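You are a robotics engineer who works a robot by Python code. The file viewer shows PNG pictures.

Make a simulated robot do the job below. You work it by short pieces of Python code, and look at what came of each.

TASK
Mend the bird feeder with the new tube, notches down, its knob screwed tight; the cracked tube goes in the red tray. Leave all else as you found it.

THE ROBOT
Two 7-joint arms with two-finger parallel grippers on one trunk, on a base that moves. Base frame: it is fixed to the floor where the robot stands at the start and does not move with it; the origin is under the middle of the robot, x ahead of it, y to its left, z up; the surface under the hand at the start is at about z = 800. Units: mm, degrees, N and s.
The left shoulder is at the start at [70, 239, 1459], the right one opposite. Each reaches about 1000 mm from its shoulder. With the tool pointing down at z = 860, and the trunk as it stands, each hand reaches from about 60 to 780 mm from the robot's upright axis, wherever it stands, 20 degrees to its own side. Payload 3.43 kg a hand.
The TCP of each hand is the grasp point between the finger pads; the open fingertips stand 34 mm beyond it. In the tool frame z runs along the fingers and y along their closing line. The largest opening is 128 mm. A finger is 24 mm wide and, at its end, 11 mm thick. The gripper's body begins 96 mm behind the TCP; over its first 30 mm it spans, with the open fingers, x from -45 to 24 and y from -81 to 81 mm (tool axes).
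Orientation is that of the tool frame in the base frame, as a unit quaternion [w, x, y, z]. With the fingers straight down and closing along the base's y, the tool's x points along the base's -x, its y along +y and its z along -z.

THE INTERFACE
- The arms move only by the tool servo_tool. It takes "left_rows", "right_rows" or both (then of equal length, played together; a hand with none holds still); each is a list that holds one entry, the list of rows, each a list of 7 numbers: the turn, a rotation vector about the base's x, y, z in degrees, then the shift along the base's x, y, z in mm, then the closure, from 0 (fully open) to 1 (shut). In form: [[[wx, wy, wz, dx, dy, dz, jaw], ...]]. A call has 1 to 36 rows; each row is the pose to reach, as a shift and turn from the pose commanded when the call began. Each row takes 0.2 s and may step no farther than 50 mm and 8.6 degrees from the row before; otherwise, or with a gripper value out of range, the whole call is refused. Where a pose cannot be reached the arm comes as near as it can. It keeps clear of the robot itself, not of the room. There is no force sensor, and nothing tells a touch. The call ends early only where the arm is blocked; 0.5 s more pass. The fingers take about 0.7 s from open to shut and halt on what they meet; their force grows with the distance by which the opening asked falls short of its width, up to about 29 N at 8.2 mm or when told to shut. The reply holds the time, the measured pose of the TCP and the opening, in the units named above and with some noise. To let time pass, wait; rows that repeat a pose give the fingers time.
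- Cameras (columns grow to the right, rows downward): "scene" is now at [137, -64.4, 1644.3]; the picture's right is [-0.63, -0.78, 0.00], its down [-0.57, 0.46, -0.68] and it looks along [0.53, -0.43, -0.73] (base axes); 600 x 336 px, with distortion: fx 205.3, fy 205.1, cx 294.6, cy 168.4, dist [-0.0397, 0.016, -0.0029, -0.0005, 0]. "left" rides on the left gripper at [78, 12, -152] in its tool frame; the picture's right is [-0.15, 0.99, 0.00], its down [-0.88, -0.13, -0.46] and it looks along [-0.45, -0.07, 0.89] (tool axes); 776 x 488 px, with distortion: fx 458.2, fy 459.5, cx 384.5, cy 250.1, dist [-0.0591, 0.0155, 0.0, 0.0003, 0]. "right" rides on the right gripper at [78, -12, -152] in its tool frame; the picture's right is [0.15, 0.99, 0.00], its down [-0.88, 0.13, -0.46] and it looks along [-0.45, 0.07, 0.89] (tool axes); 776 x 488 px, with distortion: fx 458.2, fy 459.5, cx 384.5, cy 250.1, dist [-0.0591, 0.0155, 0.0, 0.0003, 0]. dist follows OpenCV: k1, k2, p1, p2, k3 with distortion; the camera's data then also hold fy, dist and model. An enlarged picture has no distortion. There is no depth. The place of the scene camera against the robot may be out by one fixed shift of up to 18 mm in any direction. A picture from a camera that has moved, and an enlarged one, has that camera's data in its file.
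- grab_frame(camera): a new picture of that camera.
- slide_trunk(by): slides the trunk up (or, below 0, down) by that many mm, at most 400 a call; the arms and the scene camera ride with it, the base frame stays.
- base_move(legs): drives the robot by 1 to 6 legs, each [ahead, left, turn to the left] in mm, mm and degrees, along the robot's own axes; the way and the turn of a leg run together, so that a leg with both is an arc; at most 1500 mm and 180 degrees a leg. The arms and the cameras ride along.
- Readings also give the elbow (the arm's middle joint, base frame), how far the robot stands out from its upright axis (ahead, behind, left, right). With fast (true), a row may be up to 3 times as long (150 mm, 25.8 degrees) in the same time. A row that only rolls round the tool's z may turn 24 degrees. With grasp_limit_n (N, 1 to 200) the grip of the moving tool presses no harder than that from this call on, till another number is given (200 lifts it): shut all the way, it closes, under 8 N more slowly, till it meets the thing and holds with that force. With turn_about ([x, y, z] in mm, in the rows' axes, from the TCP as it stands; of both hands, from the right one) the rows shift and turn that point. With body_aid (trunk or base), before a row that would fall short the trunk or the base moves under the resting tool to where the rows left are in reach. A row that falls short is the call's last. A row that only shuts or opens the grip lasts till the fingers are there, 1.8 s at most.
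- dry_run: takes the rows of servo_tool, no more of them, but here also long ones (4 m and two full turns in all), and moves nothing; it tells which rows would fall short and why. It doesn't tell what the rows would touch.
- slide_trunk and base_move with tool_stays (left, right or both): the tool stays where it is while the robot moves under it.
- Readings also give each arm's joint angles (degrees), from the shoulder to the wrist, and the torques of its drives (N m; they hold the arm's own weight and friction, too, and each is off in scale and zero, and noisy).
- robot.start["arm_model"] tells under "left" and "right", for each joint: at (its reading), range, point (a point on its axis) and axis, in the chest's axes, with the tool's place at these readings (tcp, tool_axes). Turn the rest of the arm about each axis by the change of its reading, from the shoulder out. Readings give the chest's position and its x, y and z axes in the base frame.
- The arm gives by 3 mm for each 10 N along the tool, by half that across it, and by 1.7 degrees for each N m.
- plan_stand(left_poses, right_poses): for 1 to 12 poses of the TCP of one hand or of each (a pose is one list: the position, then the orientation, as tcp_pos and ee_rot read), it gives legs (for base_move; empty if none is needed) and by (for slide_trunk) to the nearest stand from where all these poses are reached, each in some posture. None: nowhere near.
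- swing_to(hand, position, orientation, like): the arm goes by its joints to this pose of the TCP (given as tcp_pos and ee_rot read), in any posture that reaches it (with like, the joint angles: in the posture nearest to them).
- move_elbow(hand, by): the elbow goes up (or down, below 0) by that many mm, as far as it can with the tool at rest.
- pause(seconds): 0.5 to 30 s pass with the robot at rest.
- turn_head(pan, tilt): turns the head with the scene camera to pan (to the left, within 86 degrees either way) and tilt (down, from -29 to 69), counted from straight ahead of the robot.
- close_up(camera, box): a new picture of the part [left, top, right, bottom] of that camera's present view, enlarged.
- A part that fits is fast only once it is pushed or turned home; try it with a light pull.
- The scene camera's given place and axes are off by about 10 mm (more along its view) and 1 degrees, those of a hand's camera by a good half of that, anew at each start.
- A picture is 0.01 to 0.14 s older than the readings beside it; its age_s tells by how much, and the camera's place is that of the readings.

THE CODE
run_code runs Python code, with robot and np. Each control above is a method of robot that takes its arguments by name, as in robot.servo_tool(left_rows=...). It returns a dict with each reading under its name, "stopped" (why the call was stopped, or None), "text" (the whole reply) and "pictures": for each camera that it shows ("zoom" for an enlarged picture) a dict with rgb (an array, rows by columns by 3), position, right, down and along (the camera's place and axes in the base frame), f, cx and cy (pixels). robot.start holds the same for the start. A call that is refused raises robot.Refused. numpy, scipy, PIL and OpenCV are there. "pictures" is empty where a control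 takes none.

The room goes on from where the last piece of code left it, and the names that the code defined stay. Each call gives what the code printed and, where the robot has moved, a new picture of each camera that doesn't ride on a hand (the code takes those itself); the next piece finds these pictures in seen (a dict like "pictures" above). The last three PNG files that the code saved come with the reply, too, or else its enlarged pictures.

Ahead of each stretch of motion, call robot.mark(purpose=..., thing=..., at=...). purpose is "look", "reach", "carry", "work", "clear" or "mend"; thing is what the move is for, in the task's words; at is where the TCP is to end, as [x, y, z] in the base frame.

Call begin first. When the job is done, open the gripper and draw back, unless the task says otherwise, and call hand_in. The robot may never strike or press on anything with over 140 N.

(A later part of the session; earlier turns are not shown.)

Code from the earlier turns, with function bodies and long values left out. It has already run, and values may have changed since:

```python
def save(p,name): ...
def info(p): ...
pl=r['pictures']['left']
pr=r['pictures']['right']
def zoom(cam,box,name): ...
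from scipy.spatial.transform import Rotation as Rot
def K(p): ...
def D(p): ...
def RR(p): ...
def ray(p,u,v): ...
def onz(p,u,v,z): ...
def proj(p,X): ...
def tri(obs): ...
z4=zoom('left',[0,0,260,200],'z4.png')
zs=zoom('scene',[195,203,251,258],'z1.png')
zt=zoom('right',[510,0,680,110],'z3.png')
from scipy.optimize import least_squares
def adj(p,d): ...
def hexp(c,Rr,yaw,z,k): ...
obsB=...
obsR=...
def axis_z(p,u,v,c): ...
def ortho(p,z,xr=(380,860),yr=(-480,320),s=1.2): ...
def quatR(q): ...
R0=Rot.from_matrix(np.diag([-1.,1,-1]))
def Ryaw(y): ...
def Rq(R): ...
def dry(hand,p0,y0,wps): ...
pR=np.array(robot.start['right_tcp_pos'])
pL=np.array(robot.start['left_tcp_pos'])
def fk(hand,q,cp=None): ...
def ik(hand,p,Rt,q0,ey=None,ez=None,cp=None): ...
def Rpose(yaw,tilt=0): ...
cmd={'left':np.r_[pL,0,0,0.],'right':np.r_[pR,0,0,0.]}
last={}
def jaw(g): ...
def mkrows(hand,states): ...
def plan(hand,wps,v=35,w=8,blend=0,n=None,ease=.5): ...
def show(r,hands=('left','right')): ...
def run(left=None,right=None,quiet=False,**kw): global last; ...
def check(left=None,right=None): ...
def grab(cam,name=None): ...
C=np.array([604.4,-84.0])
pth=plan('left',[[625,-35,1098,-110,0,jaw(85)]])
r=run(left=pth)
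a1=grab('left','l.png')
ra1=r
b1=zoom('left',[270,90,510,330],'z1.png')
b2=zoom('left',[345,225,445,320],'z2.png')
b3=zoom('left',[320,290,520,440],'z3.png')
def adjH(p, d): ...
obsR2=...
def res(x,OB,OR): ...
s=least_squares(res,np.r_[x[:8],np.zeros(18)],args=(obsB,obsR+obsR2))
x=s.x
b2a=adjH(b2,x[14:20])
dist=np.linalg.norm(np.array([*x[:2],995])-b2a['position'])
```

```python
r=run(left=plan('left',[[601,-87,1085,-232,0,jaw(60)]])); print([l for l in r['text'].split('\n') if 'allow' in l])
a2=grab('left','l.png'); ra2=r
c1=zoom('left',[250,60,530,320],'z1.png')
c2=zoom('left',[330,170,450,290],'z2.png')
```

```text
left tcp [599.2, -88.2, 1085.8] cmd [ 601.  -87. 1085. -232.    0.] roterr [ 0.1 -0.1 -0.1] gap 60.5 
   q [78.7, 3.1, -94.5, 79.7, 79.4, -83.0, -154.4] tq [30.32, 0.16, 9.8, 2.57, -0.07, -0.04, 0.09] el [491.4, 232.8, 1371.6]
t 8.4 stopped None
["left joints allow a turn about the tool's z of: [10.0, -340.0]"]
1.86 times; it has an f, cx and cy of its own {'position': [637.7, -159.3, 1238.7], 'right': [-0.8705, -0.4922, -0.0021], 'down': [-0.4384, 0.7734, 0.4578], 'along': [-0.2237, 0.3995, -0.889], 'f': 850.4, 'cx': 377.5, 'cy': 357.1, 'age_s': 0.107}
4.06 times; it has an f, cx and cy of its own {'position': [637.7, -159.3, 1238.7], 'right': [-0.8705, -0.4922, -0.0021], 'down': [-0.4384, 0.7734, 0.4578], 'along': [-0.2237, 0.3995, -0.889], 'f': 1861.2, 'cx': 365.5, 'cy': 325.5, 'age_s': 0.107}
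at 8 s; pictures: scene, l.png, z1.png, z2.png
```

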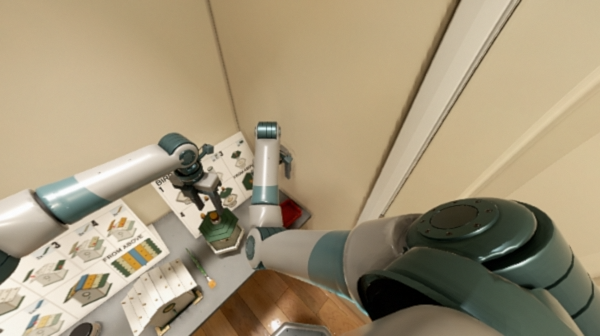

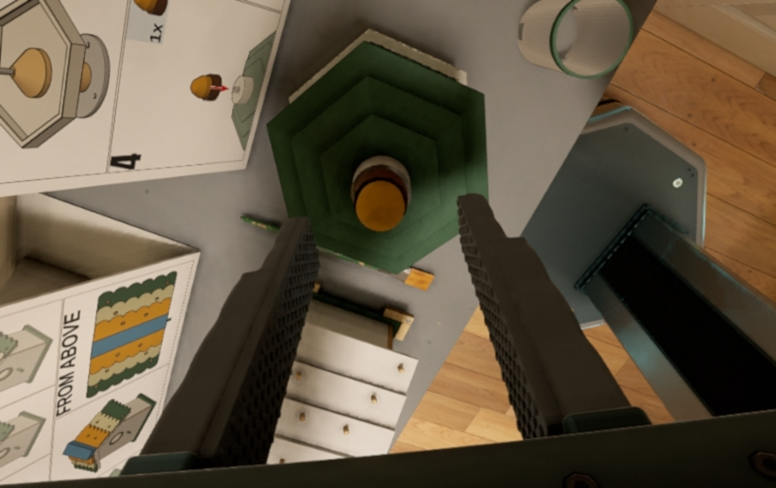

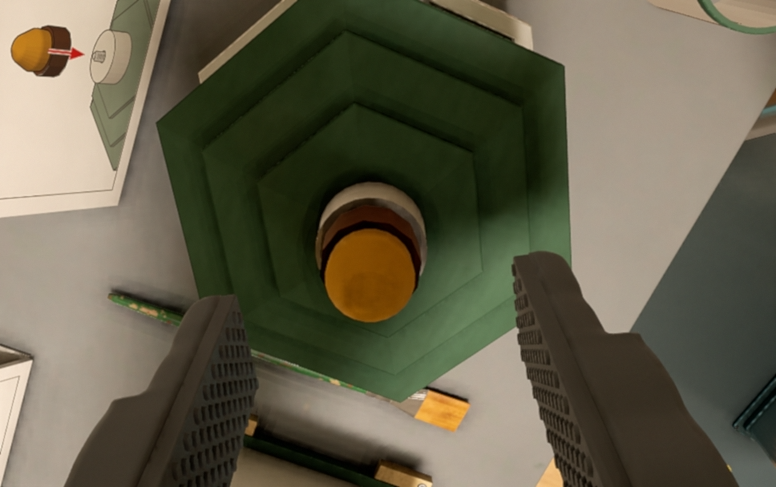

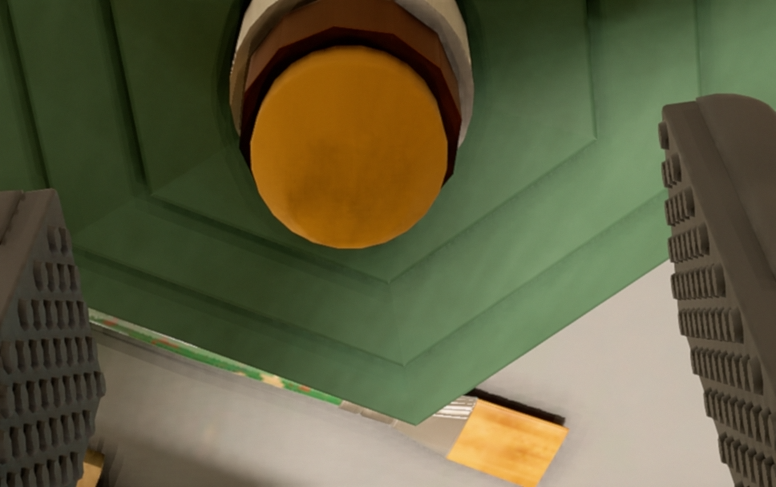

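```python
obsR3=[('L',c1,565,65,-2),('L',c1,402,402,2),('L',c1,157,124,0),('L',a2,366,41,-1)]
T2=[('L',c1,347,31,-1),('L',c1,523,104,-2),('L',c1,203,150,0),('L',c1,394,374,2),('L',b1,377,150,1),('L',b1,540,222,0),('L',b1,543,380,-1),('L',b1,258,398,3),('L',b1,233,251,2),('L',z4,328,178,1),('L',z4,224,335,0)]
T3=[('L',c1,356,102,-1),('L',c1,473,151,-2),('L',c1,482,270,3),('L',c1,386,337,2),('L',c1,278,296,1),('L',c1,259,184,0),('L',b1,383,219,1),('L',b1,491,265,0),('L',b1,495,373,-1),('L',b1,302,386,3),('L',b1,286,285,2),('L',z4,229,161,1),('L',z4,162,271,0)]
FP=[[('L',z4,722,307),('L',a1,432,19),('L',c1,119,205),('S',zs,140,215)],[('L',pl,327,98),('L',c1,109,296),('S',zs,79,272)],[('L',b1,8,45),('L',c1,455,431)],[('L',b1,40,85),('L',c1,469,403)],[('R',zt,470,213),('L',b3,254,222),('L',a2,595,37)]]
pics=[z4,pl,a1,b1,b3,a2,c1]; pid={id(z4):0,id(pl):0,id(a1):1,id(b1):1,id(b3):1,id(a2):2,id(c1):2}
def cam(k,p,x):
    ds={'R':x[8:14],'L':x[14:20],'S':x[20:26]}; d=ds[k].copy()
    if id(p) in pid: d=d+x[30+6*pid[id(p)]:36+6*pid[id(p)]]
    return adjH(p,d)
def res(x):
    c=x[:2]; o=[]
    for k,p,u,v,i in obsB: o+=list((proj(cam(k,p,x),hexp(c,x[2],x[3],x[4],i))[0]-[u,v])/4)
    for OO,Rr,z in ((obsR+obsR2+obsR3,x[5],x[7]),(T2,x[26],x[27]),(T3,x[28],x[29])):
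        for k,p,u,v,i in OO: o+=list((proj(cam(k,p,x),hexp(c,Rr,x[6],z,i))[0]-[u,v])/2)
    for j,l in enumerate(FP):
        for k,p,u,v in l: o+=list((proj(cam(k,p,x),x[48+3*j:51+3*j])[0]-[u,v])/2)
    o+=list(x[8:11]/3)+list(x[11:14]/.4)+list(x[14:17]/3)+list(x[17:20]/.4)+list(x[20:23]/10)+list(x[23:26]/.7)
    o+=list(x[30:48]/np.tile([.5,.5,.5,.1,.1,.1],3))
    return np.array(o)
x0=np.r_[x[:26],55,965,37,975,np.zeros(18),702,20,800,685,70,800,475,55,805,475,35,805,516,-226,900]
s=least_squares(res,x0); X=s.x; print(X[:8],X[26:30],'\n',X[8:14],X[14:20],X[20:26],np.abs(s.fun).max(),np.sqrt(np.mean(s.fun**2))); print(X[48:].reshape(-1,3))
print(np.sqrt(np.diag(np.linalg.inv(s.jac.T@s.jac)))[:20])
dL=X[14:20]; dR=X[8:14]; dS=X[20:26]
b2a=adjH(b2,dL+X[36:42])
for n,uv in dict(collar_bot=(380,45,17),collar_top=(377,103,17),knob_bot=(372,121,14.5),brown_top=(370,175,14.5),tip=(377,400,0)).items():
    dd=np.array(b2a['position'][:2])-X[:2]; dd/=np.linalg.norm(dd)
    print(n,axis_z(b2a,uv[0],uv[1],X[:2]+dd*uv[2]))
dist=np.linalg.norm(np.array([*X[:2],995])-b2a['position']); print('collar dia',270*dist/2352,'knob',243*(dist-12)/2352)
# finger tips in the tool frame
def totool(P,r,h): return quatR(r[h+'_ee_rot']).inv().apply(np.array(P)-r[h+'_tcp_pos'])
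for p,r_,g,l in [(c1,ra2,60.5,[(234,294,-1),(257,385,-1),(514,260,1),(517,325,1)]),(b1,ra1,85.1,[(165,265,-1),(191,365,-1),(586,212,1),(588,315,1)]),(pl,robot.start,128,[(231,228,-1),(246,273,-1),(541,183,1),(541,234,1)])]:
    pa=adjH(p,dL)
    for u,v,sg in l:
        o,d=ray(pa,u,v); o2=totool(o,r_,'left'); d2=totool(o+d,r_,'left')-o2; t=(sg*g/2-o2[1])/d2[1]; t2=(34-o2[2])/d2[2]; print(g,o2+t*d2,o2+t2*d2)
```

```text
[600.6 -87.5  76.8   6.7 868.5  74.4   7.4 957.2] [ 57.2 967.4  37.9 976.4] 
 [-0.3  3.2 -5.6  0.1  0.2  0.1] [ 0.3 -6.6  4.8  0.2 -0.3 -0.3] [  5.2 -10.9  -2.9   0.1   0.1   0.1] 2.197122914413239 0.6588508526018331
[[ 695.4   17.8  805.7]
 [ 679.7   66.2  809.1]
 [ 471.2   48.3  803.8]
 [ 475.1   26.6  807.6]
 [ 515.6 -220.7  898.4]]
[0.5 0.6 0.7 0.6 3.4 0.4 0.2 2.7 2.2 2.  2.3 0.3 0.3 0.3 0.8 1.4 2.1 0.2 0.2 0.2]
collar_bot [608.9 -72.6 985.3]
collar_top [ 608.4  -72.4 1001.1]
knob_bot [ 606.8  -74.3 1000.8]
brown_top [ 606.5  -74.2 1014. ]
tip [ 600.3  -87.3 1037.1]
collar dia 32.685495784065935 knob 28.177150287291994
60.5 [ 14.3 -30.2  32. ] [ 13.5 -30.8  34. ]
60.5 [-10.1 -30.2  33.2] [-10.5 -30.5  34. ]
60.5 [23.4 30.2  6.9] [12.8 33.2 34. ]
60.5 [ 8.  30.2 10.5] [-3.3 32.7 34. ]
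85.1 [  9.5 -42.5  32.2] [  8.7 -43.1  34. ]
85.1 [-14.3 -42.5  31.7] [-15.4 -43.3  34. ]
85.1 [12.6 42.5 22.8] [ 8.3 44.6 34. ]
85.1 [-10.8  42.5  25.5] [-15.2  44.   34. ]
128 [ 15.  -64.   26.2] [ 12.  -67.4  34. ]
128 [ -6.7 -64.   26.7] [-10.5 -67.2  34. ]
128 [13.6 64.  33.8] [13.6 64.1 34. ]
128 [-9.2 64.  33.3] [-9.6 64.2 34. ]
at 8 s; pictures: none, as the robot has not moved
```

```python
r=robot.grab_frame(camera='left'); print(r['text'], r.keys())
for i in range(4):
    p=grab('left'); print(p['position'],p['along'])
def camtool(p,h='left'):
    # tool pose implied by a hand camera's reported place
    sg=1 if h=='left' else -1
    Mt=np.array([[-0.146*sg,0.989,0],[-0.881,-0.130*sg,-0.455],[-0.450,-0.0665*sg,0.8906]]); u,s_,vt=np.linalg.svd(Mt); Mt=u@vt
    Rt=RR(p).T@Mt
    return np.array(p['position'])-Rt@np.array([78,12*sg,-152]),Rot.from_matrix(Rt)
for p,r_ in ((pl,robot.start),(a1,ra1),(a2,ra2)):
    t,Rt=camtool(p); print(t,r_['left_tcp_pos'],np.degrees((Rt*quatR(r_['left_ee_rot']).inv()).as_rotvec()).round(2).tolist())
t,Rt=camtool(pr,'right'); print(t,robot.start['right_tcp_pos'])
```

```text
taken dict_keys(['stopped', 'text', 'taken', 'pictures'])
[ 637.7 -159.3 1238.7] [-0.2  0.4 -0.9]
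[ 637.7 -159.3 1238.7] [-0.2  0.4 -0.9]
[ 637.7 -159.3 1238.7] [-0.2  0.4 -0.9]
[ 637.7 -159.3 1238.7] [-0.2  0.4 -0.9]
[ 702.6  121.1 1117.2] [702.5, 123.4, 1117.5] [-0.02, -0.12, -0.05]
[ 622.5  -37.5 1099.7] [623.8, -33.8, 1100.1] [0.02, -0.09, 0.11]
[ 599.3  -89.8 1087. ] [599.2, -88.2, 1085.8] [0.12, 0.04, -0.01]
[ 599.8 -341.1 1017.4] [598.2, -340.1, 1016.8]
at 8 s; pictures: none, as the robot has not moved
```

```python
KC=np.array([602.3,-84.7])
r=run(left=plan('left',[[*KC,1036.5,-232,0,jaw(46)]],v=20))
a3=grab('left'); print(camtool(a3)[0])
d1=zoom('left',[290,130,480,310],'z1.png')
d2=zoom('scene',[195,195,245,245],'z2.png')
d3=zoom('right',[590,70,776,350],'z3.png')
```

```text
left tcp [600.8, -85.9, 1039.2] cmd [ 602.3  -84.7 1036.5 -232.     0. ] roterr [ 0.2  0.2 -0.2] gap 45.6 
   q [75.0, 2.6, -96.2, 76.4, 76.7, -80.1, -156.4] tq [28.86, -0.05, 8.37, 3.11, -0.12, -0.01, 0.02] el [484.8, 222.1, 1344.9]
t 9.6 stopped None
[ 601.5  -86.  1038.9]
2.70 times; it has an f, cx and cy of its own {'position': [640.3, -155.4, 1190.6], 'right': [-0.8707, -0.4918, 0.0008], 'down': [-0.4368, 0.7741, 0.4582], 'along': [-0.2259, 0.3987, -0.8889], 'f': 1237.8, 'cx': 386.6, 'cy': 325.5, 'age_s': 0.105}
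6.48 times; it has an f, cx and cy of its own {'position': [136.8, -65.7, 1644.5], 'right': [-0.6317, -0.7752, 0.0024], 'down': [-0.5684, 0.4612, -0.6813], 'along': [0.5271, -0.4318, -0.732], 'f': 1329.6, 'cx': 788.3, 'cy': -173.6, 'age_s': 0.136}
1.67 times; it has an f, cx and cy of its own {'position': [521.9, -353.1, 1168.8], 'right': [-0.1459, 0.9893, 0.0], 'down': [0.8811, 0.1299, 0.4548], 'along': [0.4499, 0.0664, -0.8906], 'f': 767.3, 'cx': 78.1, 'cy': 313.9, 'age_s': 0.105}
at 10 s; pictures: scene, z1.png, z2.png, z3.png
```

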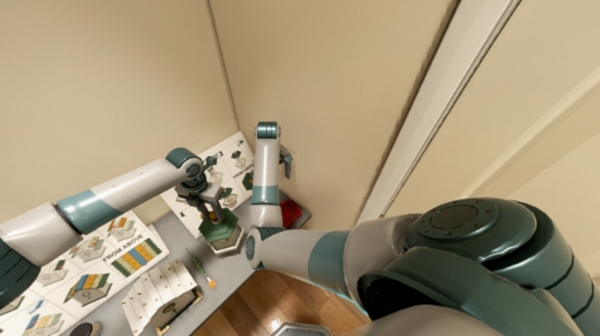

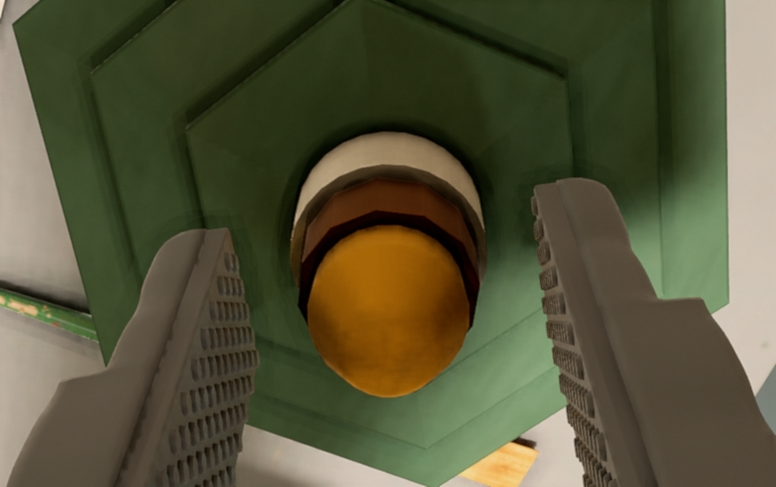

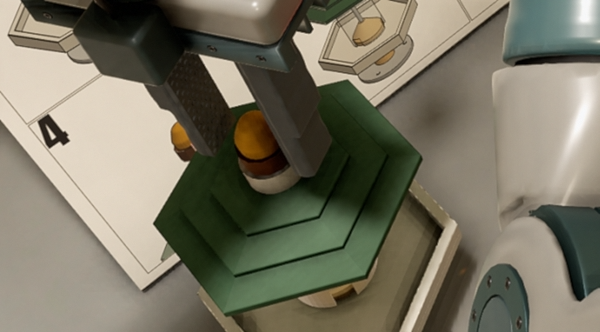

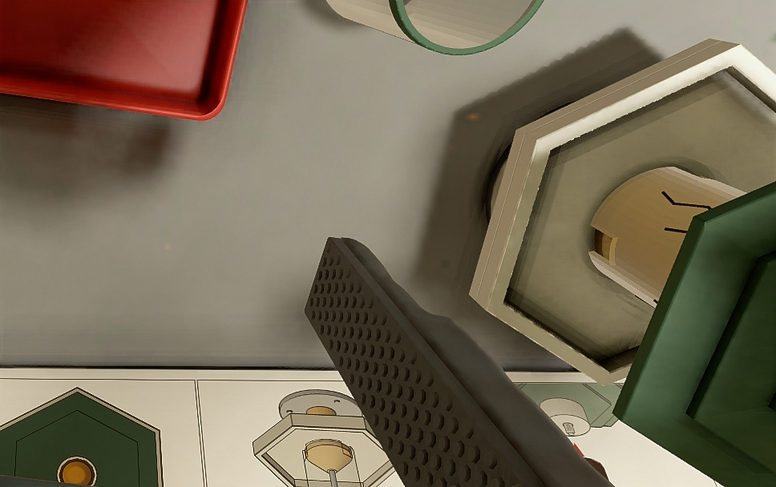

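```python
robot.mark(purpose='work',thing='knob',at=[601,-86,1038])
def st(h,**k):
    s=cmd[h].copy()
    for n,v in k.items(): s[dict(x=0,y=1,z=2,yaw=3,tilt=4,jaw=5)[n]]=v
    return s
r=run(left=[st('left',jaw=1)])
e0=zoom('left',[290,130,480,310],'z0.png')
r=run(left=plan('left',[st('left',yaw=-187)],w=12))
e1=zoom('left',[290,130,480,310],'z1.png')
e3=zoom('right',[590,70,776,350],'z3.png')
```

```text
left tcp [600.9, -85.8, 1039.0] cmd [ 602.3  -84.7 1036.5 -232.     0. ] roterr [ 0.3  0.3 -0.2] gap 26.9 
   q [74.9, 2.6, -96.2, 76.2, 76.8, -80.1, -156.6] tq [29.93, -0.59, 9.28, 2.53, -0.46, -0.03, 0.01] el [484.8, 222.1, 1344.9]
t 10.2 stopped None
2.70 times; it has an f, cx and cy of its own {'position': [640.7, -155.4, 1190.4], 'right': [-0.8708, -0.4917, 0.0017], 'down': [-0.4362, 0.7741, 0.4587], 'along': [-0.2269, 0.3987, -0.8886], 'f': 1237.8, 'cx': 386.6, 'cy': 325.5, 'age_s': 0.104}
left tcp [600.6, -85.8, 1039.1] cmd [ 602.3  -84.7 1036.5 -187.     0. ] roterr [ 0.   0.2 -0.2] gap 26.6 
   q [72.9, 2.8, -93.1, 76.4, 74.1, -82.4, -111.9] tq [28.64, -1.51, 8.92, 3.56, 0.04, 0.0, 0.08] el [480.7, 228.9, 1328.2]
t 11.8 stopped None
2.70 times; it has an f, cx and cy of its own {'position': [675.4, -106.7, 1190.2], 'right': [-0.2668, -0.9638, -0.0015], 'down': [-0.8564, 0.2364, 0.4591], 'along': [-0.442, 0.1239, -0.8884], 'f': 1237.8, 'cx': 386.6, 'cy': 325.5, 'age_s': 0.118}
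1.67 times; it has an f, cx and cy of its own {'position': [521.9, -353.0, 1168.8], 'right': [-0.1459, 0.9893, -0.0001], 'down': [0.8811, 0.13, 0.4547], 'along': [0.4498, 0.0663, -0.8906], 'f': 767.3, 'cx': 78.1, 'cy': 313.9, 'age_s': 0.118}
at 12 s; pictures: scene, z0.png, z1.png, z3.png
```

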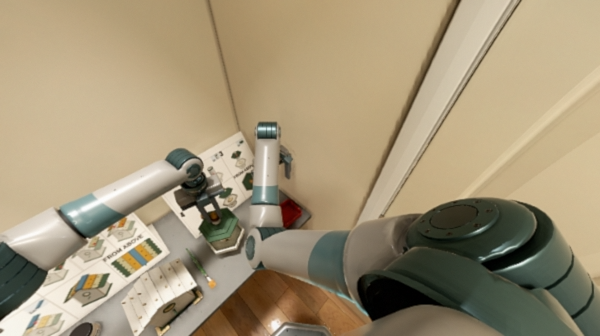

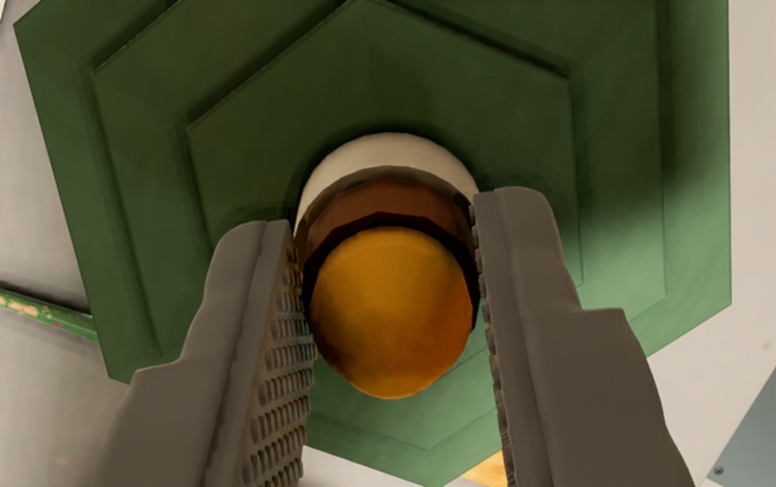

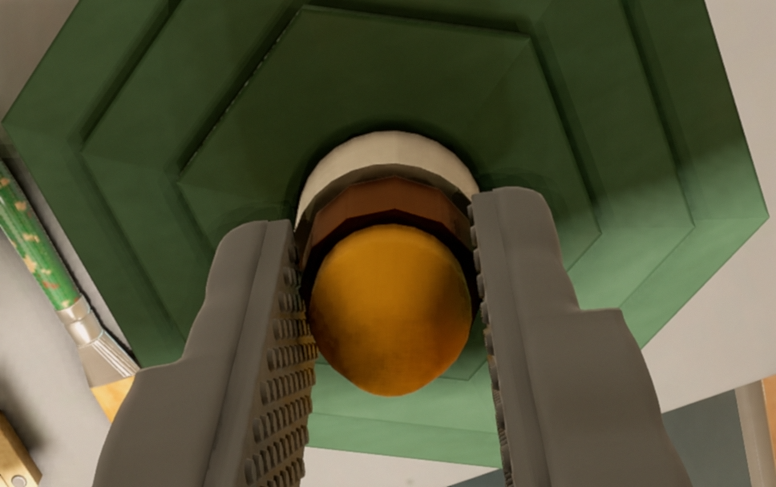

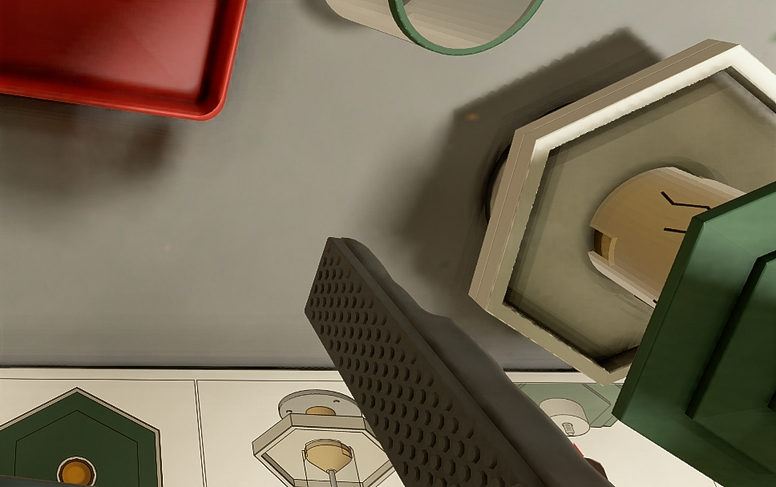

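```python
pth=plan('left',[st('left',yaw=100)],w=21)
if check(left=pth):
    r=run(left=pth); print([l for l in r['text'].split('\n') if 'allow' in l])
e2=zoom('left',[290,130,480,310],'z1.png')
e3=zoom('scene',[195,195,245,245],'z2.png')
```

```text
15 rows: every row is in reach
left tcp [600.7, -86.0, 1039.2] cmd [ 602.3  -84.7 1036.5  100.     0. ] roterr [0.1 0.2 0.5] gap 26.6 
   q [49.6, -4.2, -54.6, 76.2, 38.4, -108.1, 158.4] tq [23.0, -5.82, 4.4, 6.91, 0.08, 0.22, 0.2] el [407.5, 183.8, 1197.6]
t 15.3 stopped None
["left joints allow a turn about the tool's z of: [340.0, -30.0]"]
2.70 times; it has an f, cx and cy of its own {'position': [603.4, -164.6, 1191.0], 'right': [-0.9993, -0.0364, 0.0015], 'down': [-0.0317, 0.8886, 0.4574], 'along': [-0.018, 0.4571, -0.8892], 'f': 1237.8, 'cx': 386.6, 'cy': 325.5, 'age_s': 0.128}
6.48 times; it has an f, cx and cy of its own {'position': [135.8, -65.3, 1645.1], 'right': [-0.6316, -0.7753, 0.0021], 'down': [-0.5681, 0.4609, -0.6818], 'along': [0.5276, -0.4318, -0.7316], 'f': 1329.6, 'cx': 788.3, 'cy': -173.6, 'age_s': 0.125}
at 15 s; pictures: scene, z1.png, z2.png
```

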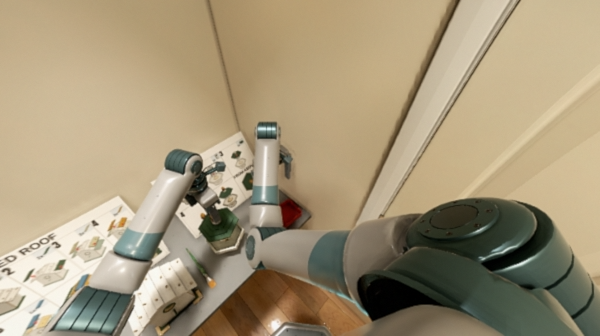

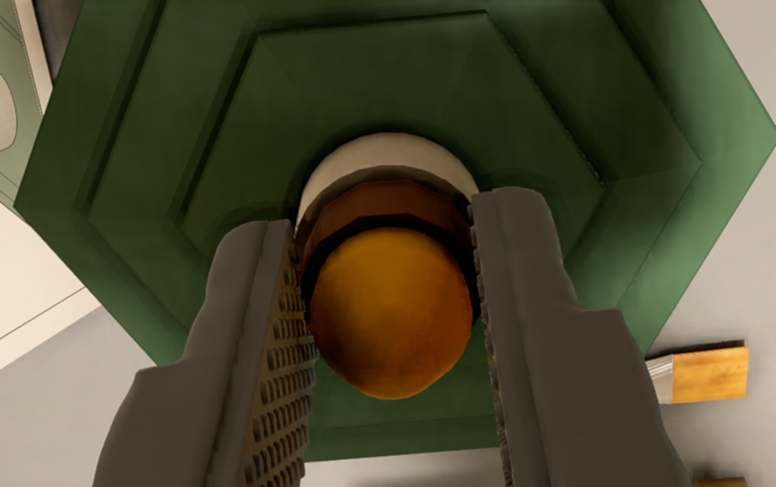

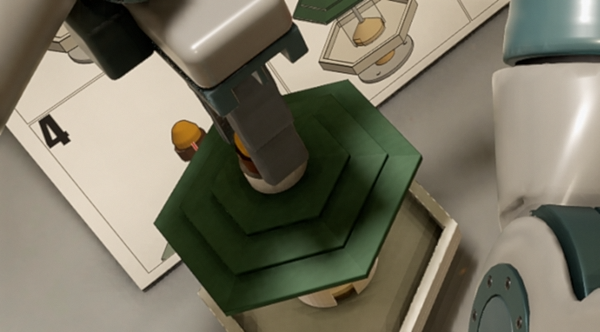

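```python
r=run(left=plan('left',[st('left',z=1040.5)]))
e4=zoom('left',[290,130,480,310],'z1.png')
e5=zoom('scene',[195,195,245,245],'z2.png')
```

```text
left tcp [600.7, -86.0, 1039.2] cmd [ 602.3  -84.7 1040.5  100.     0. ] roterr [0.1 0.2 0.5] gap 26.6 
   q [49.5, -4.2, -54.6, 76.4, 38.4, -108.3, 158.5] tq [27.59, -7.09, 5.49, 9.49, 0.27, 0.27, 0.04] el [404.7, 179.4, 1195.6]
t 15.9 stopped None
2.70 times; it has an f, cx and cy of its own {'position': [603.4, -164.7, 1190.9], 'right': [-0.9993, -0.0355, 0.0022], 'down': [-0.0306, 0.8883, 0.4582], 'along': [-0.0182, 0.4579, -0.8888], 'f': 1237.8, 'cx': 386.6, 'cy': 325.5, 'age_s': 0.126}
6.48 times; it has an f, cx and cy of its own {'position': [136.9, -65.5, 1644.7], 'right': [-0.6317, -0.7752, 0.0025], 'down': [-0.5685, 0.4611, -0.6813], 'along': [0.527, -0.4318, -0.732], 'f': 1329.6, 'cx': 788.3, 'cy': -173.6, 'age_s': 0.124}
at 16 s; pictures: scene, z1.png, z2.png
```

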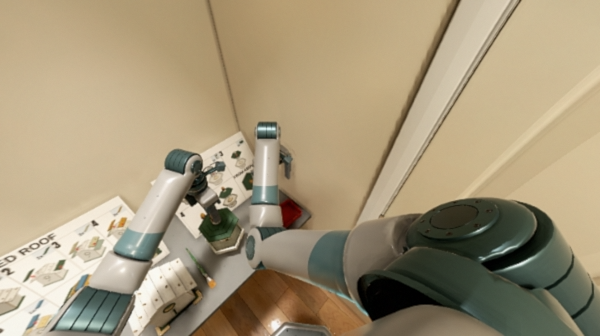

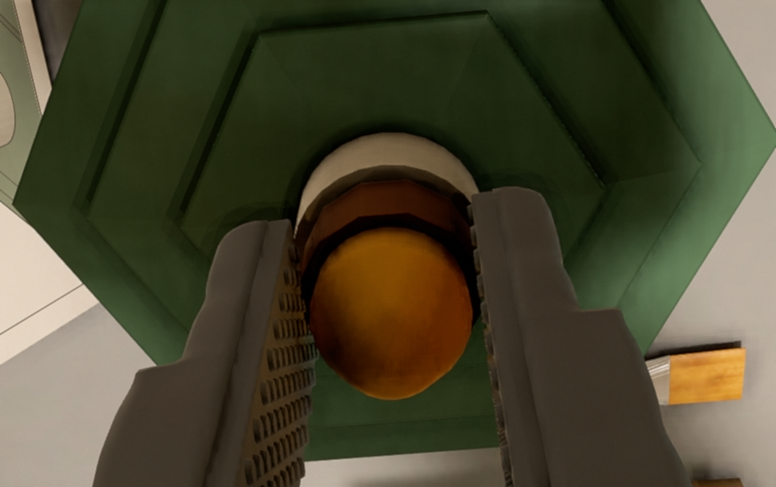

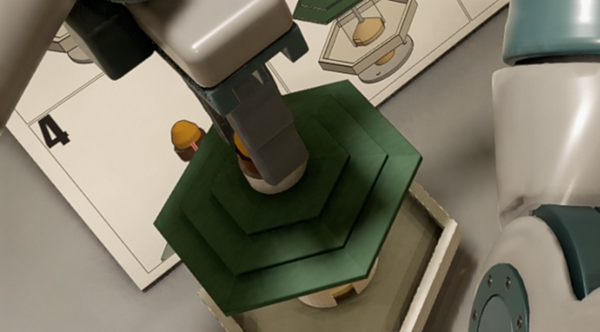

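```python
r=run(left=[st('left',z=1037,jaw=jaw(44))]*2,quiet=True)
r=run(left=plan('left',[st('left',yaw=-230)],w=23))
f0=zoom('left',[290,130,480,310],'z0.png')
r=run(left=[st('left',jaw=1)])
f1=zoom('left',[290,130,480,310],'z1.png')
```

```text
left tcp [600.0, -85.6, 1037.6] cmd [ 602.3  -84.7 1037.  -230.     0. ] roterr [ 0.2 -0.1 -0.1] gap 44.3 
   q [75.5, 2.5, -97.1, 76.7, 77.1, -79.5, -153.8] tq [29.58, -0.26, 8.76, 3.3, 0.08, 0.14, 0.07] el [485.8, 226.3, 1344.8]
t 20.4 stopped None
2.70 times; it has an f, cx and cy of its own {'position': [641.3, -153.9, 1190.4], 'right': [-0.8522, -0.5231, -0.0034], 'down': [-0.4662, 0.7565, 0.4585], 'along': [-0.2373, 0.3924, -0.8887], 'f': 1237.8, 'cx': 386.6, 'cy': 325.5, 'age_s': 0.135}
left tcp [600.8, -85.4, 1037.5] cmd [ 602.3  -84.7 1037.  -230.     0. ] roterr [0.3 0.  0.1] gap 26.5 
   q [75.5, 2.4, -97.0, 76.3, 77.3, -79.6, -154.1] tq [29.7, -1.14, 9.48, 3.02, -0.28, 0.06, 0.13] el [483.9, 223.7, 1345.9]
t 21.1 stopped None
2.70 times; it has an f, cx and cy of its own {'position': [641.5, -153.9, 1189.9], 'right': [-0.8516, -0.5241, 0.0011], 'down': [-0.4651, 0.7566, 0.4597], 'along': [-0.2417, 0.3911, -0.8881], 'f': 1237.8, 'cx': 386.6, 'cy': 325.5, 'age_s': 0.117}
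at 21 s; pictures: scene, z0.png, z1.png
```

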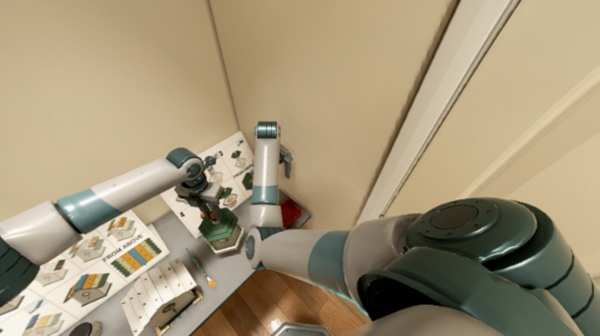

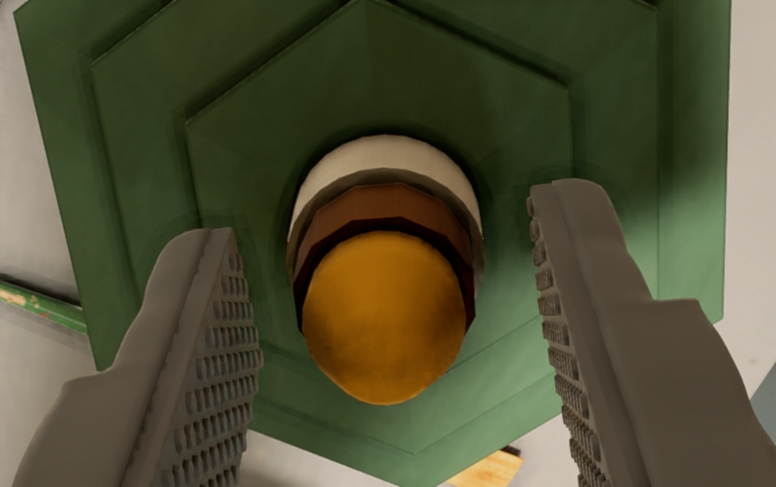

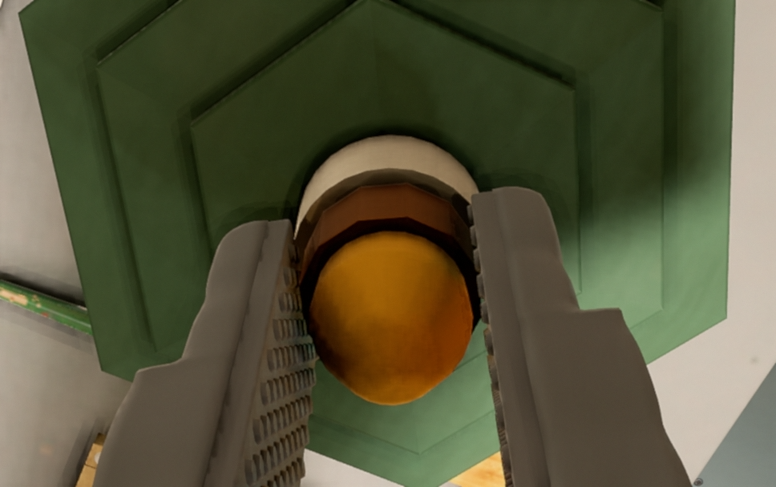

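```python
r=run(left=plan('left',[st('left',yaw=100,z=1043)],w=21))
f2=zoom('left',[290,130,480,310],'z1.png')
f3=zoom('scene',[195,195,245,245],'z2.png')
```

```text
left tcp [600.5, -86.8, 1039.1] cmd [ 602.3  -84.7 1043.   100.     0. ] roterr [0.1 0.1 0.1] gap 26.4 
   q [50.2, -3.6, -55.9, 76.7, 40.0, -107.8, 159.4] tq [34.6, -9.6, 9.35, 11.47, -0.23, 0.5, 0.15] el [407.5, 186.7, 1200.0]
t 25.0 stopped None
2.70 times; it has an f, cx and cy of its own {'position': [604.4, -164.4, 1190.9], 'right': [-0.9995, -0.0317, 0.0035], 'down': [-0.0266, 0.8893, 0.4566], 'along': [-0.0175, 0.4563, -0.8897], 'f': 1237.8, 'cx': 386.6, 'cy': 325.5, 'age_s': 0.109}
6.48 times; it has an f, cx and cy of its own {'position': [138.2, -65.8, 1644.1], 'right': [-0.6317, -0.7752, 0.0029], 'down': [-0.5691, 0.4612, -0.6808], 'along': [0.5265, -0.4316, -0.7325], 'f': 1329.6, 'cx': 788.3, 'cy': -173.6, 'age_s': 0.107}
at 25 s; pictures: scene, z1.png, z2.png
```

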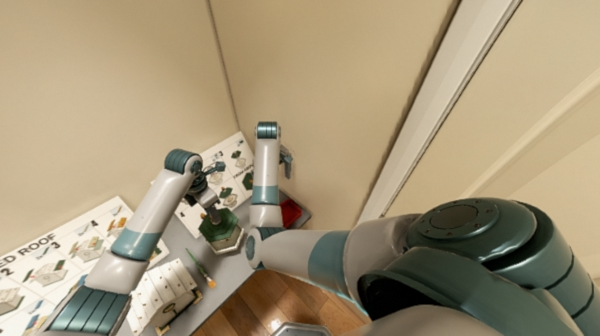

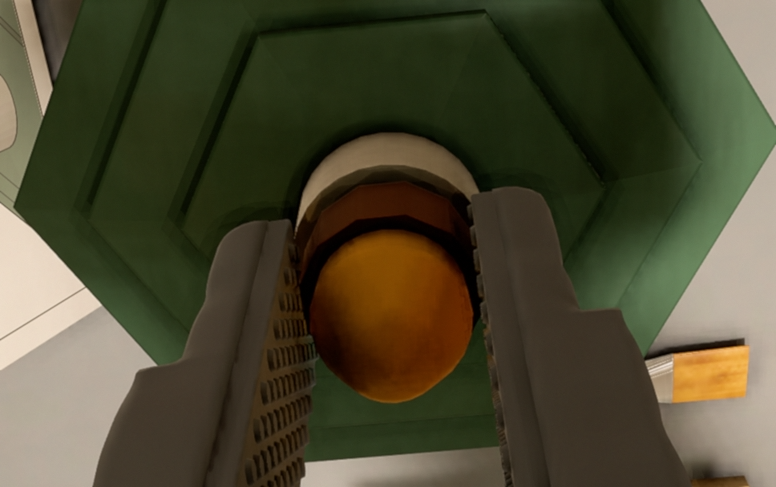

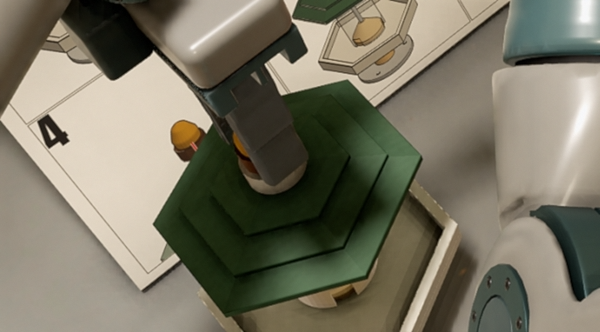

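```python
def unscrew(zg,zt):
    run(left=[st('left',z=zg,jaw=jaw(44))]*2,quiet=True)
    run(left=plan('left',[st('left',yaw=-230)],w=23),quiet=True)
    run(left=[st('left',jaw=1)])
    p0=zoom('left',[290,130,480,310],'z0.png')
    r=run(left=plan('left',[st('left',yaw=100,z=zt)],w=21))
    p1=zoom('left',[290,130,480,310],'z1.png')
    return p0,p1
g0,g1=unscrew(1038.5,1044)
```

```text
left tcp [600.9, -85.7, 1038.8] cmd [ 602.3  -84.7 1038.5 -230.     0. ] roterr [0.3 0.  0.1] gap 26.7 
   q [75.2, 2.5, -96.5, 76.4, 76.7, -79.9, -154.0] tq [28.31, -2.6, 9.2, 3.13, 0.13, 0.19, -0.03] el [485.2, 227.1, 1347.0]
t 30.4 stopped None
2.70 times; it has an f, cx and cy of its own {'position': [641.7, -153.0, 1191.6], 'right': [-0.852, -0.5236, -0.0039], 'down': [-0.4662, 0.7551, 0.4608], 'along': [-0.2383, 0.3945, -0.8875], 'f': 1237.8, 'cx': 386.6, 'cy': 325.5, 'age_s': 0.133}
left tcp [600.2, -84.6, 1039.5] cmd [ 602.3  -84.7 1044.   100.     0. ] roterr [0.2 0.1 0.1] gap 26.7 
   q [51.1, -3.0, -57.2, 76.9, 41.5, -107.1, 160.3] tq [35.52, -8.75, 10.21, 11.65, -0.33, 0.49, 0.05] el [412.5, 188.3, 1204.5]
t 34.3 stopped None
2.70 times; it has an f, cx and cy of its own {'position': [603.5, -164.9, 1192.4], 'right': [-0.9996, -0.0301, 0.0008], 'down': [-0.0265, 0.8893, 0.4565], 'along': [-0.0146, 0.4561, -0.8898], 'f': 1237.8, 'cx': 386.6, 'cy': 325.5, 'age_s': 0.109}
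at 34 s; pictures: scene, z0.png, z1.png
```

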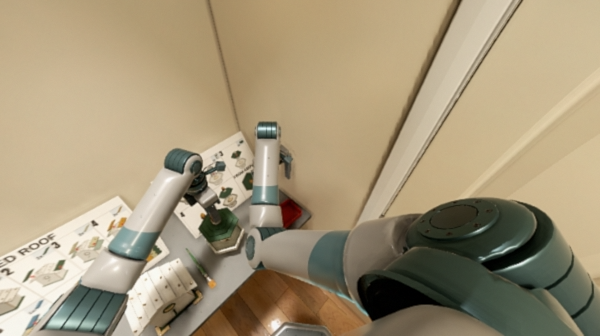

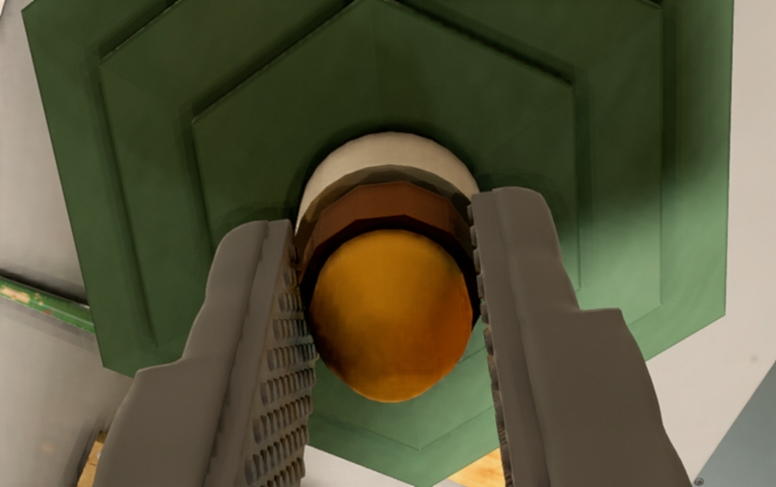

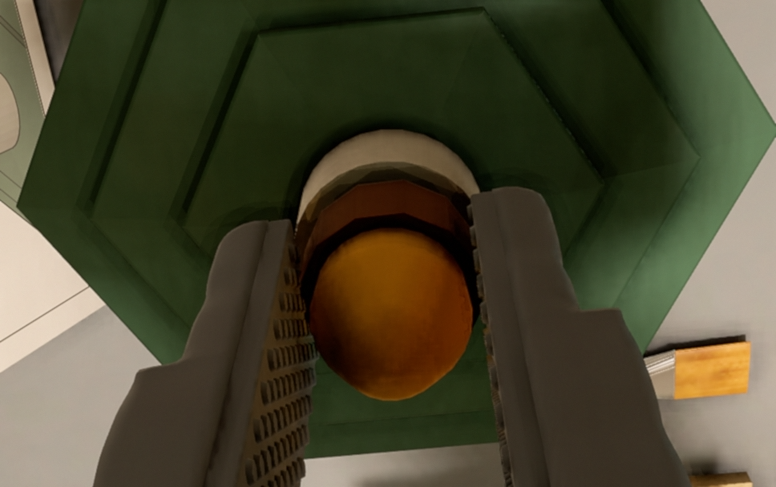

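```python
g0,g1=unscrew(1039.5,1045)
```

```text
left tcp [599.9, -85.6, 1041.0] cmd [ 602.3  -84.7 1039.5 -230.     0. ] roterr [ 0.3  0.  -0.1] gap 26.2 
   q [75.7, 2.6, -96.9, 76.8, 77.4, -79.7, -153.8] tq [29.5, -1.08, 9.74, 2.69, -0.16, 0.0, 0.05] el [488.7, 227.1, 1346.4]
t 39.4 stopped None
2.70 times; it has an f, cx and cy of its own {'position': [640.1, -153.4, 1193.0], 'right': [-0.8519, -0.5237, 0.0002], 'down': [-0.4658, 0.7579, 0.4569], 'along': [-0.2395, 0.3891, -0.8896], 'f': 1237.8, 'cx': 386.6, 'cy': 325.5, 'age_s': 0.116}
left tcp [601.7, -84.7, 1042.7] cmd [ 602.3  -84.7 1045.   100.     0. ] roterr [0.1 0.2 0.1] gap 26.2 
   q [51.8, -2.7, -58.2, 76.8, 42.7, -106.7, 161.1] tq [32.96, -8.76, 9.1, 11.72, -0.03, 0.46, 0.11] el [411.6, 193.8, 1211.9]
t 43.3 stopped None
2.70 times; it has an f, cx and cy of its own {'position': [604.1, -164.7, 1195.0], 'right': [-0.9996, -0.03, 0.0025], 'down': [-0.0256, 0.8888, 0.4576], 'along': [-0.016, 0.4573, -0.8892], 'f': 1237.8, 'cx': 386.6, 'cy': 325.5, 'age_s': 0.108}
at 43 s; pictures: scene, z0.png, z1.png
```

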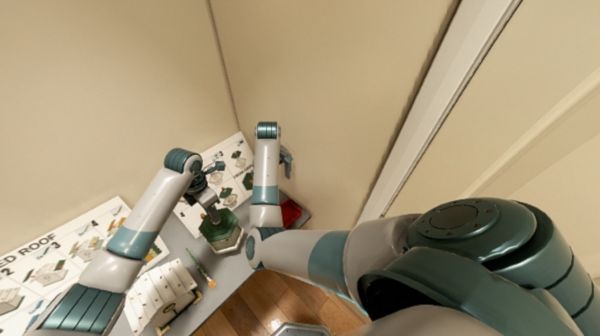

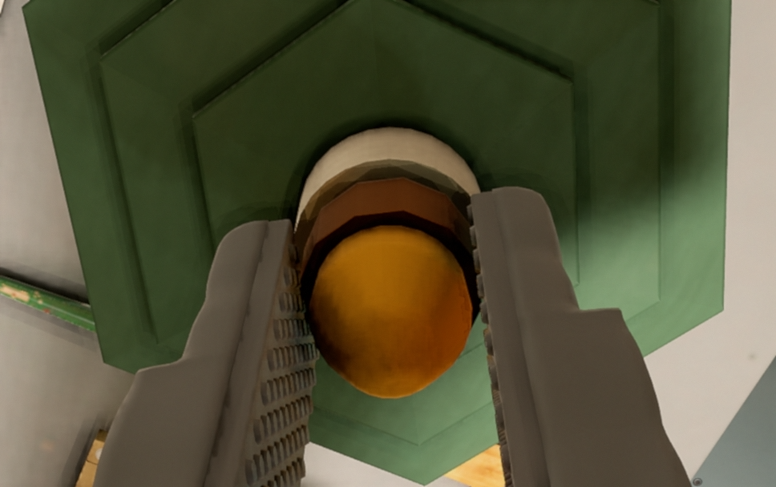

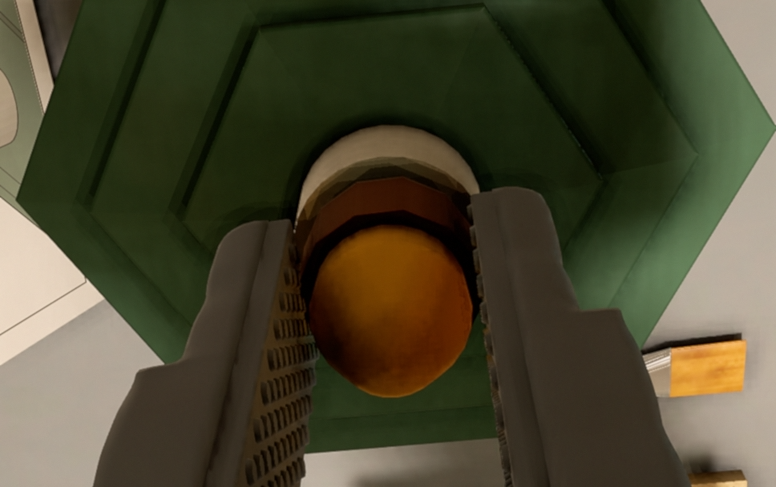

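```python
g0,g1=unscrew(1039.5,1046.5)
g2=zoom('scene',[200,203,230,233],'z2.png')
```

```text
left tcp [601.2, -85.7, 1041.6] cmd [ 602.3  -84.7 1039.5 -230.     0. ] roterr [-0.2  0.2  0.1] gap 26.4 
   q [76.4, 2.8, -97.7, 77.0, 78.3, -78.7, -153.7] tq [28.72, 0.0, 8.52, 3.51, 0.09, -0.41, 0.04] el [486.0, 231.7, 1351.2]
t 49.0 stopped None
2.70 times; it has an f, cx and cy of its own {'position': [642.3, -151.7, 1193.5], 'right': [-0.8521, -0.5234, 0.0023], 'down': [-0.4652, 0.7593, 0.4549], 'along': [-0.2398, 0.3866, -0.8905], 'f': 1237.8, 'cx': 386.6, 'cy': 325.5, 'age_s': 0.131}
left tcp [600.9, -85.3, 1047.2] cmd [ 602.3  -84.7 1046.5  100.     0. ] roterr [ 0.1  0.1 -0.2] gap 26.4 
   q [52.8, -2.4, -59.1, 77.1, 44.2, -106.7, 161.7] tq [26.28, -4.98, 6.62, 7.54, -0.16, -0.11, 0.1] el [420.6, 192.1, 1213.1]
t 52.9 stopped None
2.70 times; it has an f, cx and cy of its own {'position': [602.4, -164.9, 1200.3], 'right': [-0.9997, -0.0249, 0.0002], 'down': [-0.0221, 0.8878, 0.4598], 'along': [-0.0116, 0.4596, -0.888], 'f': 1237.8, 'cx': 386.6, 'cy': 325.5, 'age_s': 0.107}
10.79 times; it has an f, cx and cy of its own {'position': [136.4, -66.0, 1644.0], 'right': [-0.6317, -0.7752, 0.0021], 'down': [-0.5683, 0.4613, -0.6814], 'along': [0.5272, -0.4316, -0.732], 'f': 2216.0, 'cx': 1167.3, 'cy': -377.3, 'age_s': 0.105}
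at 53 s; pictures: scene, z0.png, z1.png, z2.png
```

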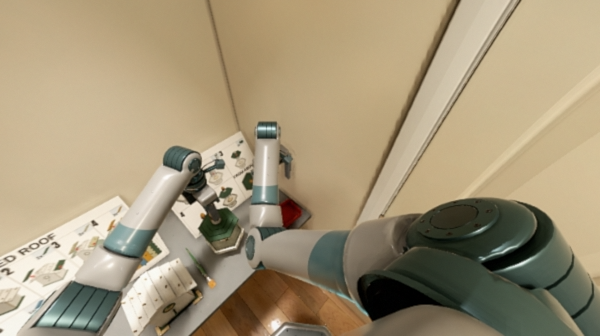

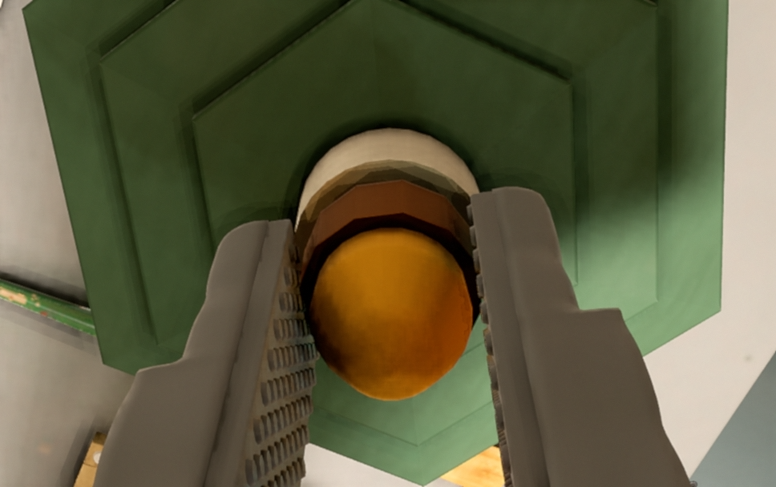

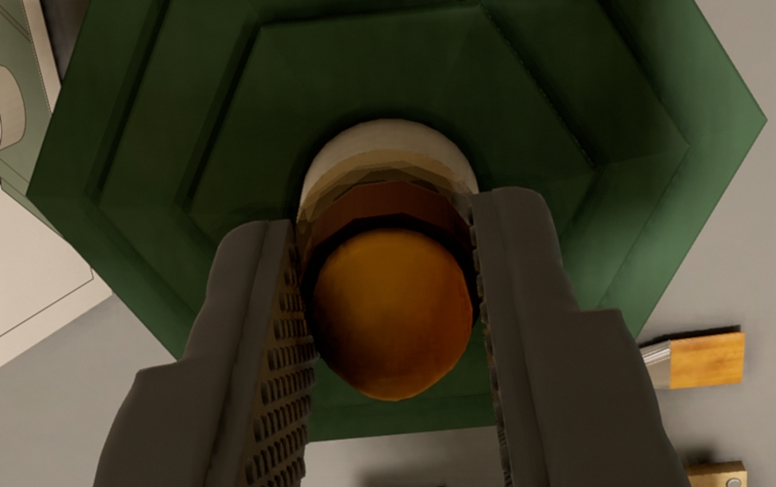

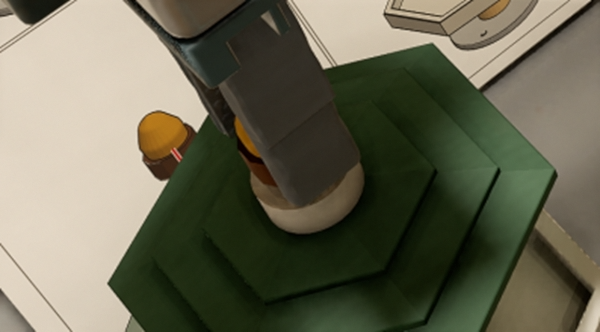

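```python
print('eave corner',tri([(adjH(a1,dL),146,111),(adjH(a2,dL),418,360)]))
KS=np.array([472.,-35.])
pth=plan('left',[[*KC,1078,100,0,1],[*KS,1050,0,0,1],[*KS,960,-23,0,1],[*KS,866,-23,0,1]],v=32,w=8,blend=.8)
print(pth[:,:4])
if check(left=pth):
    robot.mark(purpose='carry',thing='knob',at=[472,-35,839])
    r=run(left=pth)
    a4=grab('left','l.png')
    h1=zoom('scene',[195,200,265,260],'z2.png')
```

```text
eave corner (array([476.4,  67.4, 902.8]), [0.2, 0.2])
[[ 602.3  -84.7 1061.9  100. ]
 [ 596.9  -82.7 1075.2   95.9]
 [ 587.4  -79.  1074.8   88.6]
 [ 577.4  -75.2 1072.6   80.9]
 [ 567.3  -71.4 1070.5   73.1]
 [ 557.2  -67.5 1068.3   65.4]
 [ 547.2  -63.7 1066.2   57.7]
 [ 537.1  -59.8 1064.    50. ]
 [ 527.1  -56.  1061.8   42.3]
 [ 517.   -52.2 1059.7   34.5]
 [ 507.   -48.3 1057.5   26.8]
 [ 496.9  -44.5 1055.4   19.1]
 [ 486.8  -40.7 1053.2   11.4]
 [ 477.3  -37.  1049.5    3.7]
 [ 472.4  -35.2 1032.9   -4. ]
 [ 472.   -35.  1004.   -11.8]
 [ 472.   -35.   973.7  -19. ]
 [ 472.   -35.   943.2  -22.7]
 [ 472.   -35.   912.3  -23. ]
 [ 472.   -35.   881.4  -23. ]
 [ 472.   -35.   866.   -23. ]]
21 rows: every row is in reach
left tcp [470.2, -37.5, 867.5] cmd [472. -35. 866. -23.   0.] roterr [0.1 0.4 0. ] gap 26.4 
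   q [52.5, 10.1, -96.0, 87.9, 52.9, -77.9, 61.0] tq [22.59, -1.98, 7.64, 6.2, -0.1, 0.0, 0.06] el [406.7, 283.8, 1197.8]
t 57.5 stopped None
5.38 times; it has an f, cx and cy of its own {'position': [136.0, -65.3, 1645.3], 'right': [-0.6317, -0.7752, 0.0023], 'down': [-0.5681, 0.461, -0.6817], 'along': [0.5274, -0.4319, -0.7316], 'f': 1103.5, 'cx': 651.7, 'cy': -170.8, 'age_s': 0.13}
at 57 s; pictures: scene, l.png, z2.png
```

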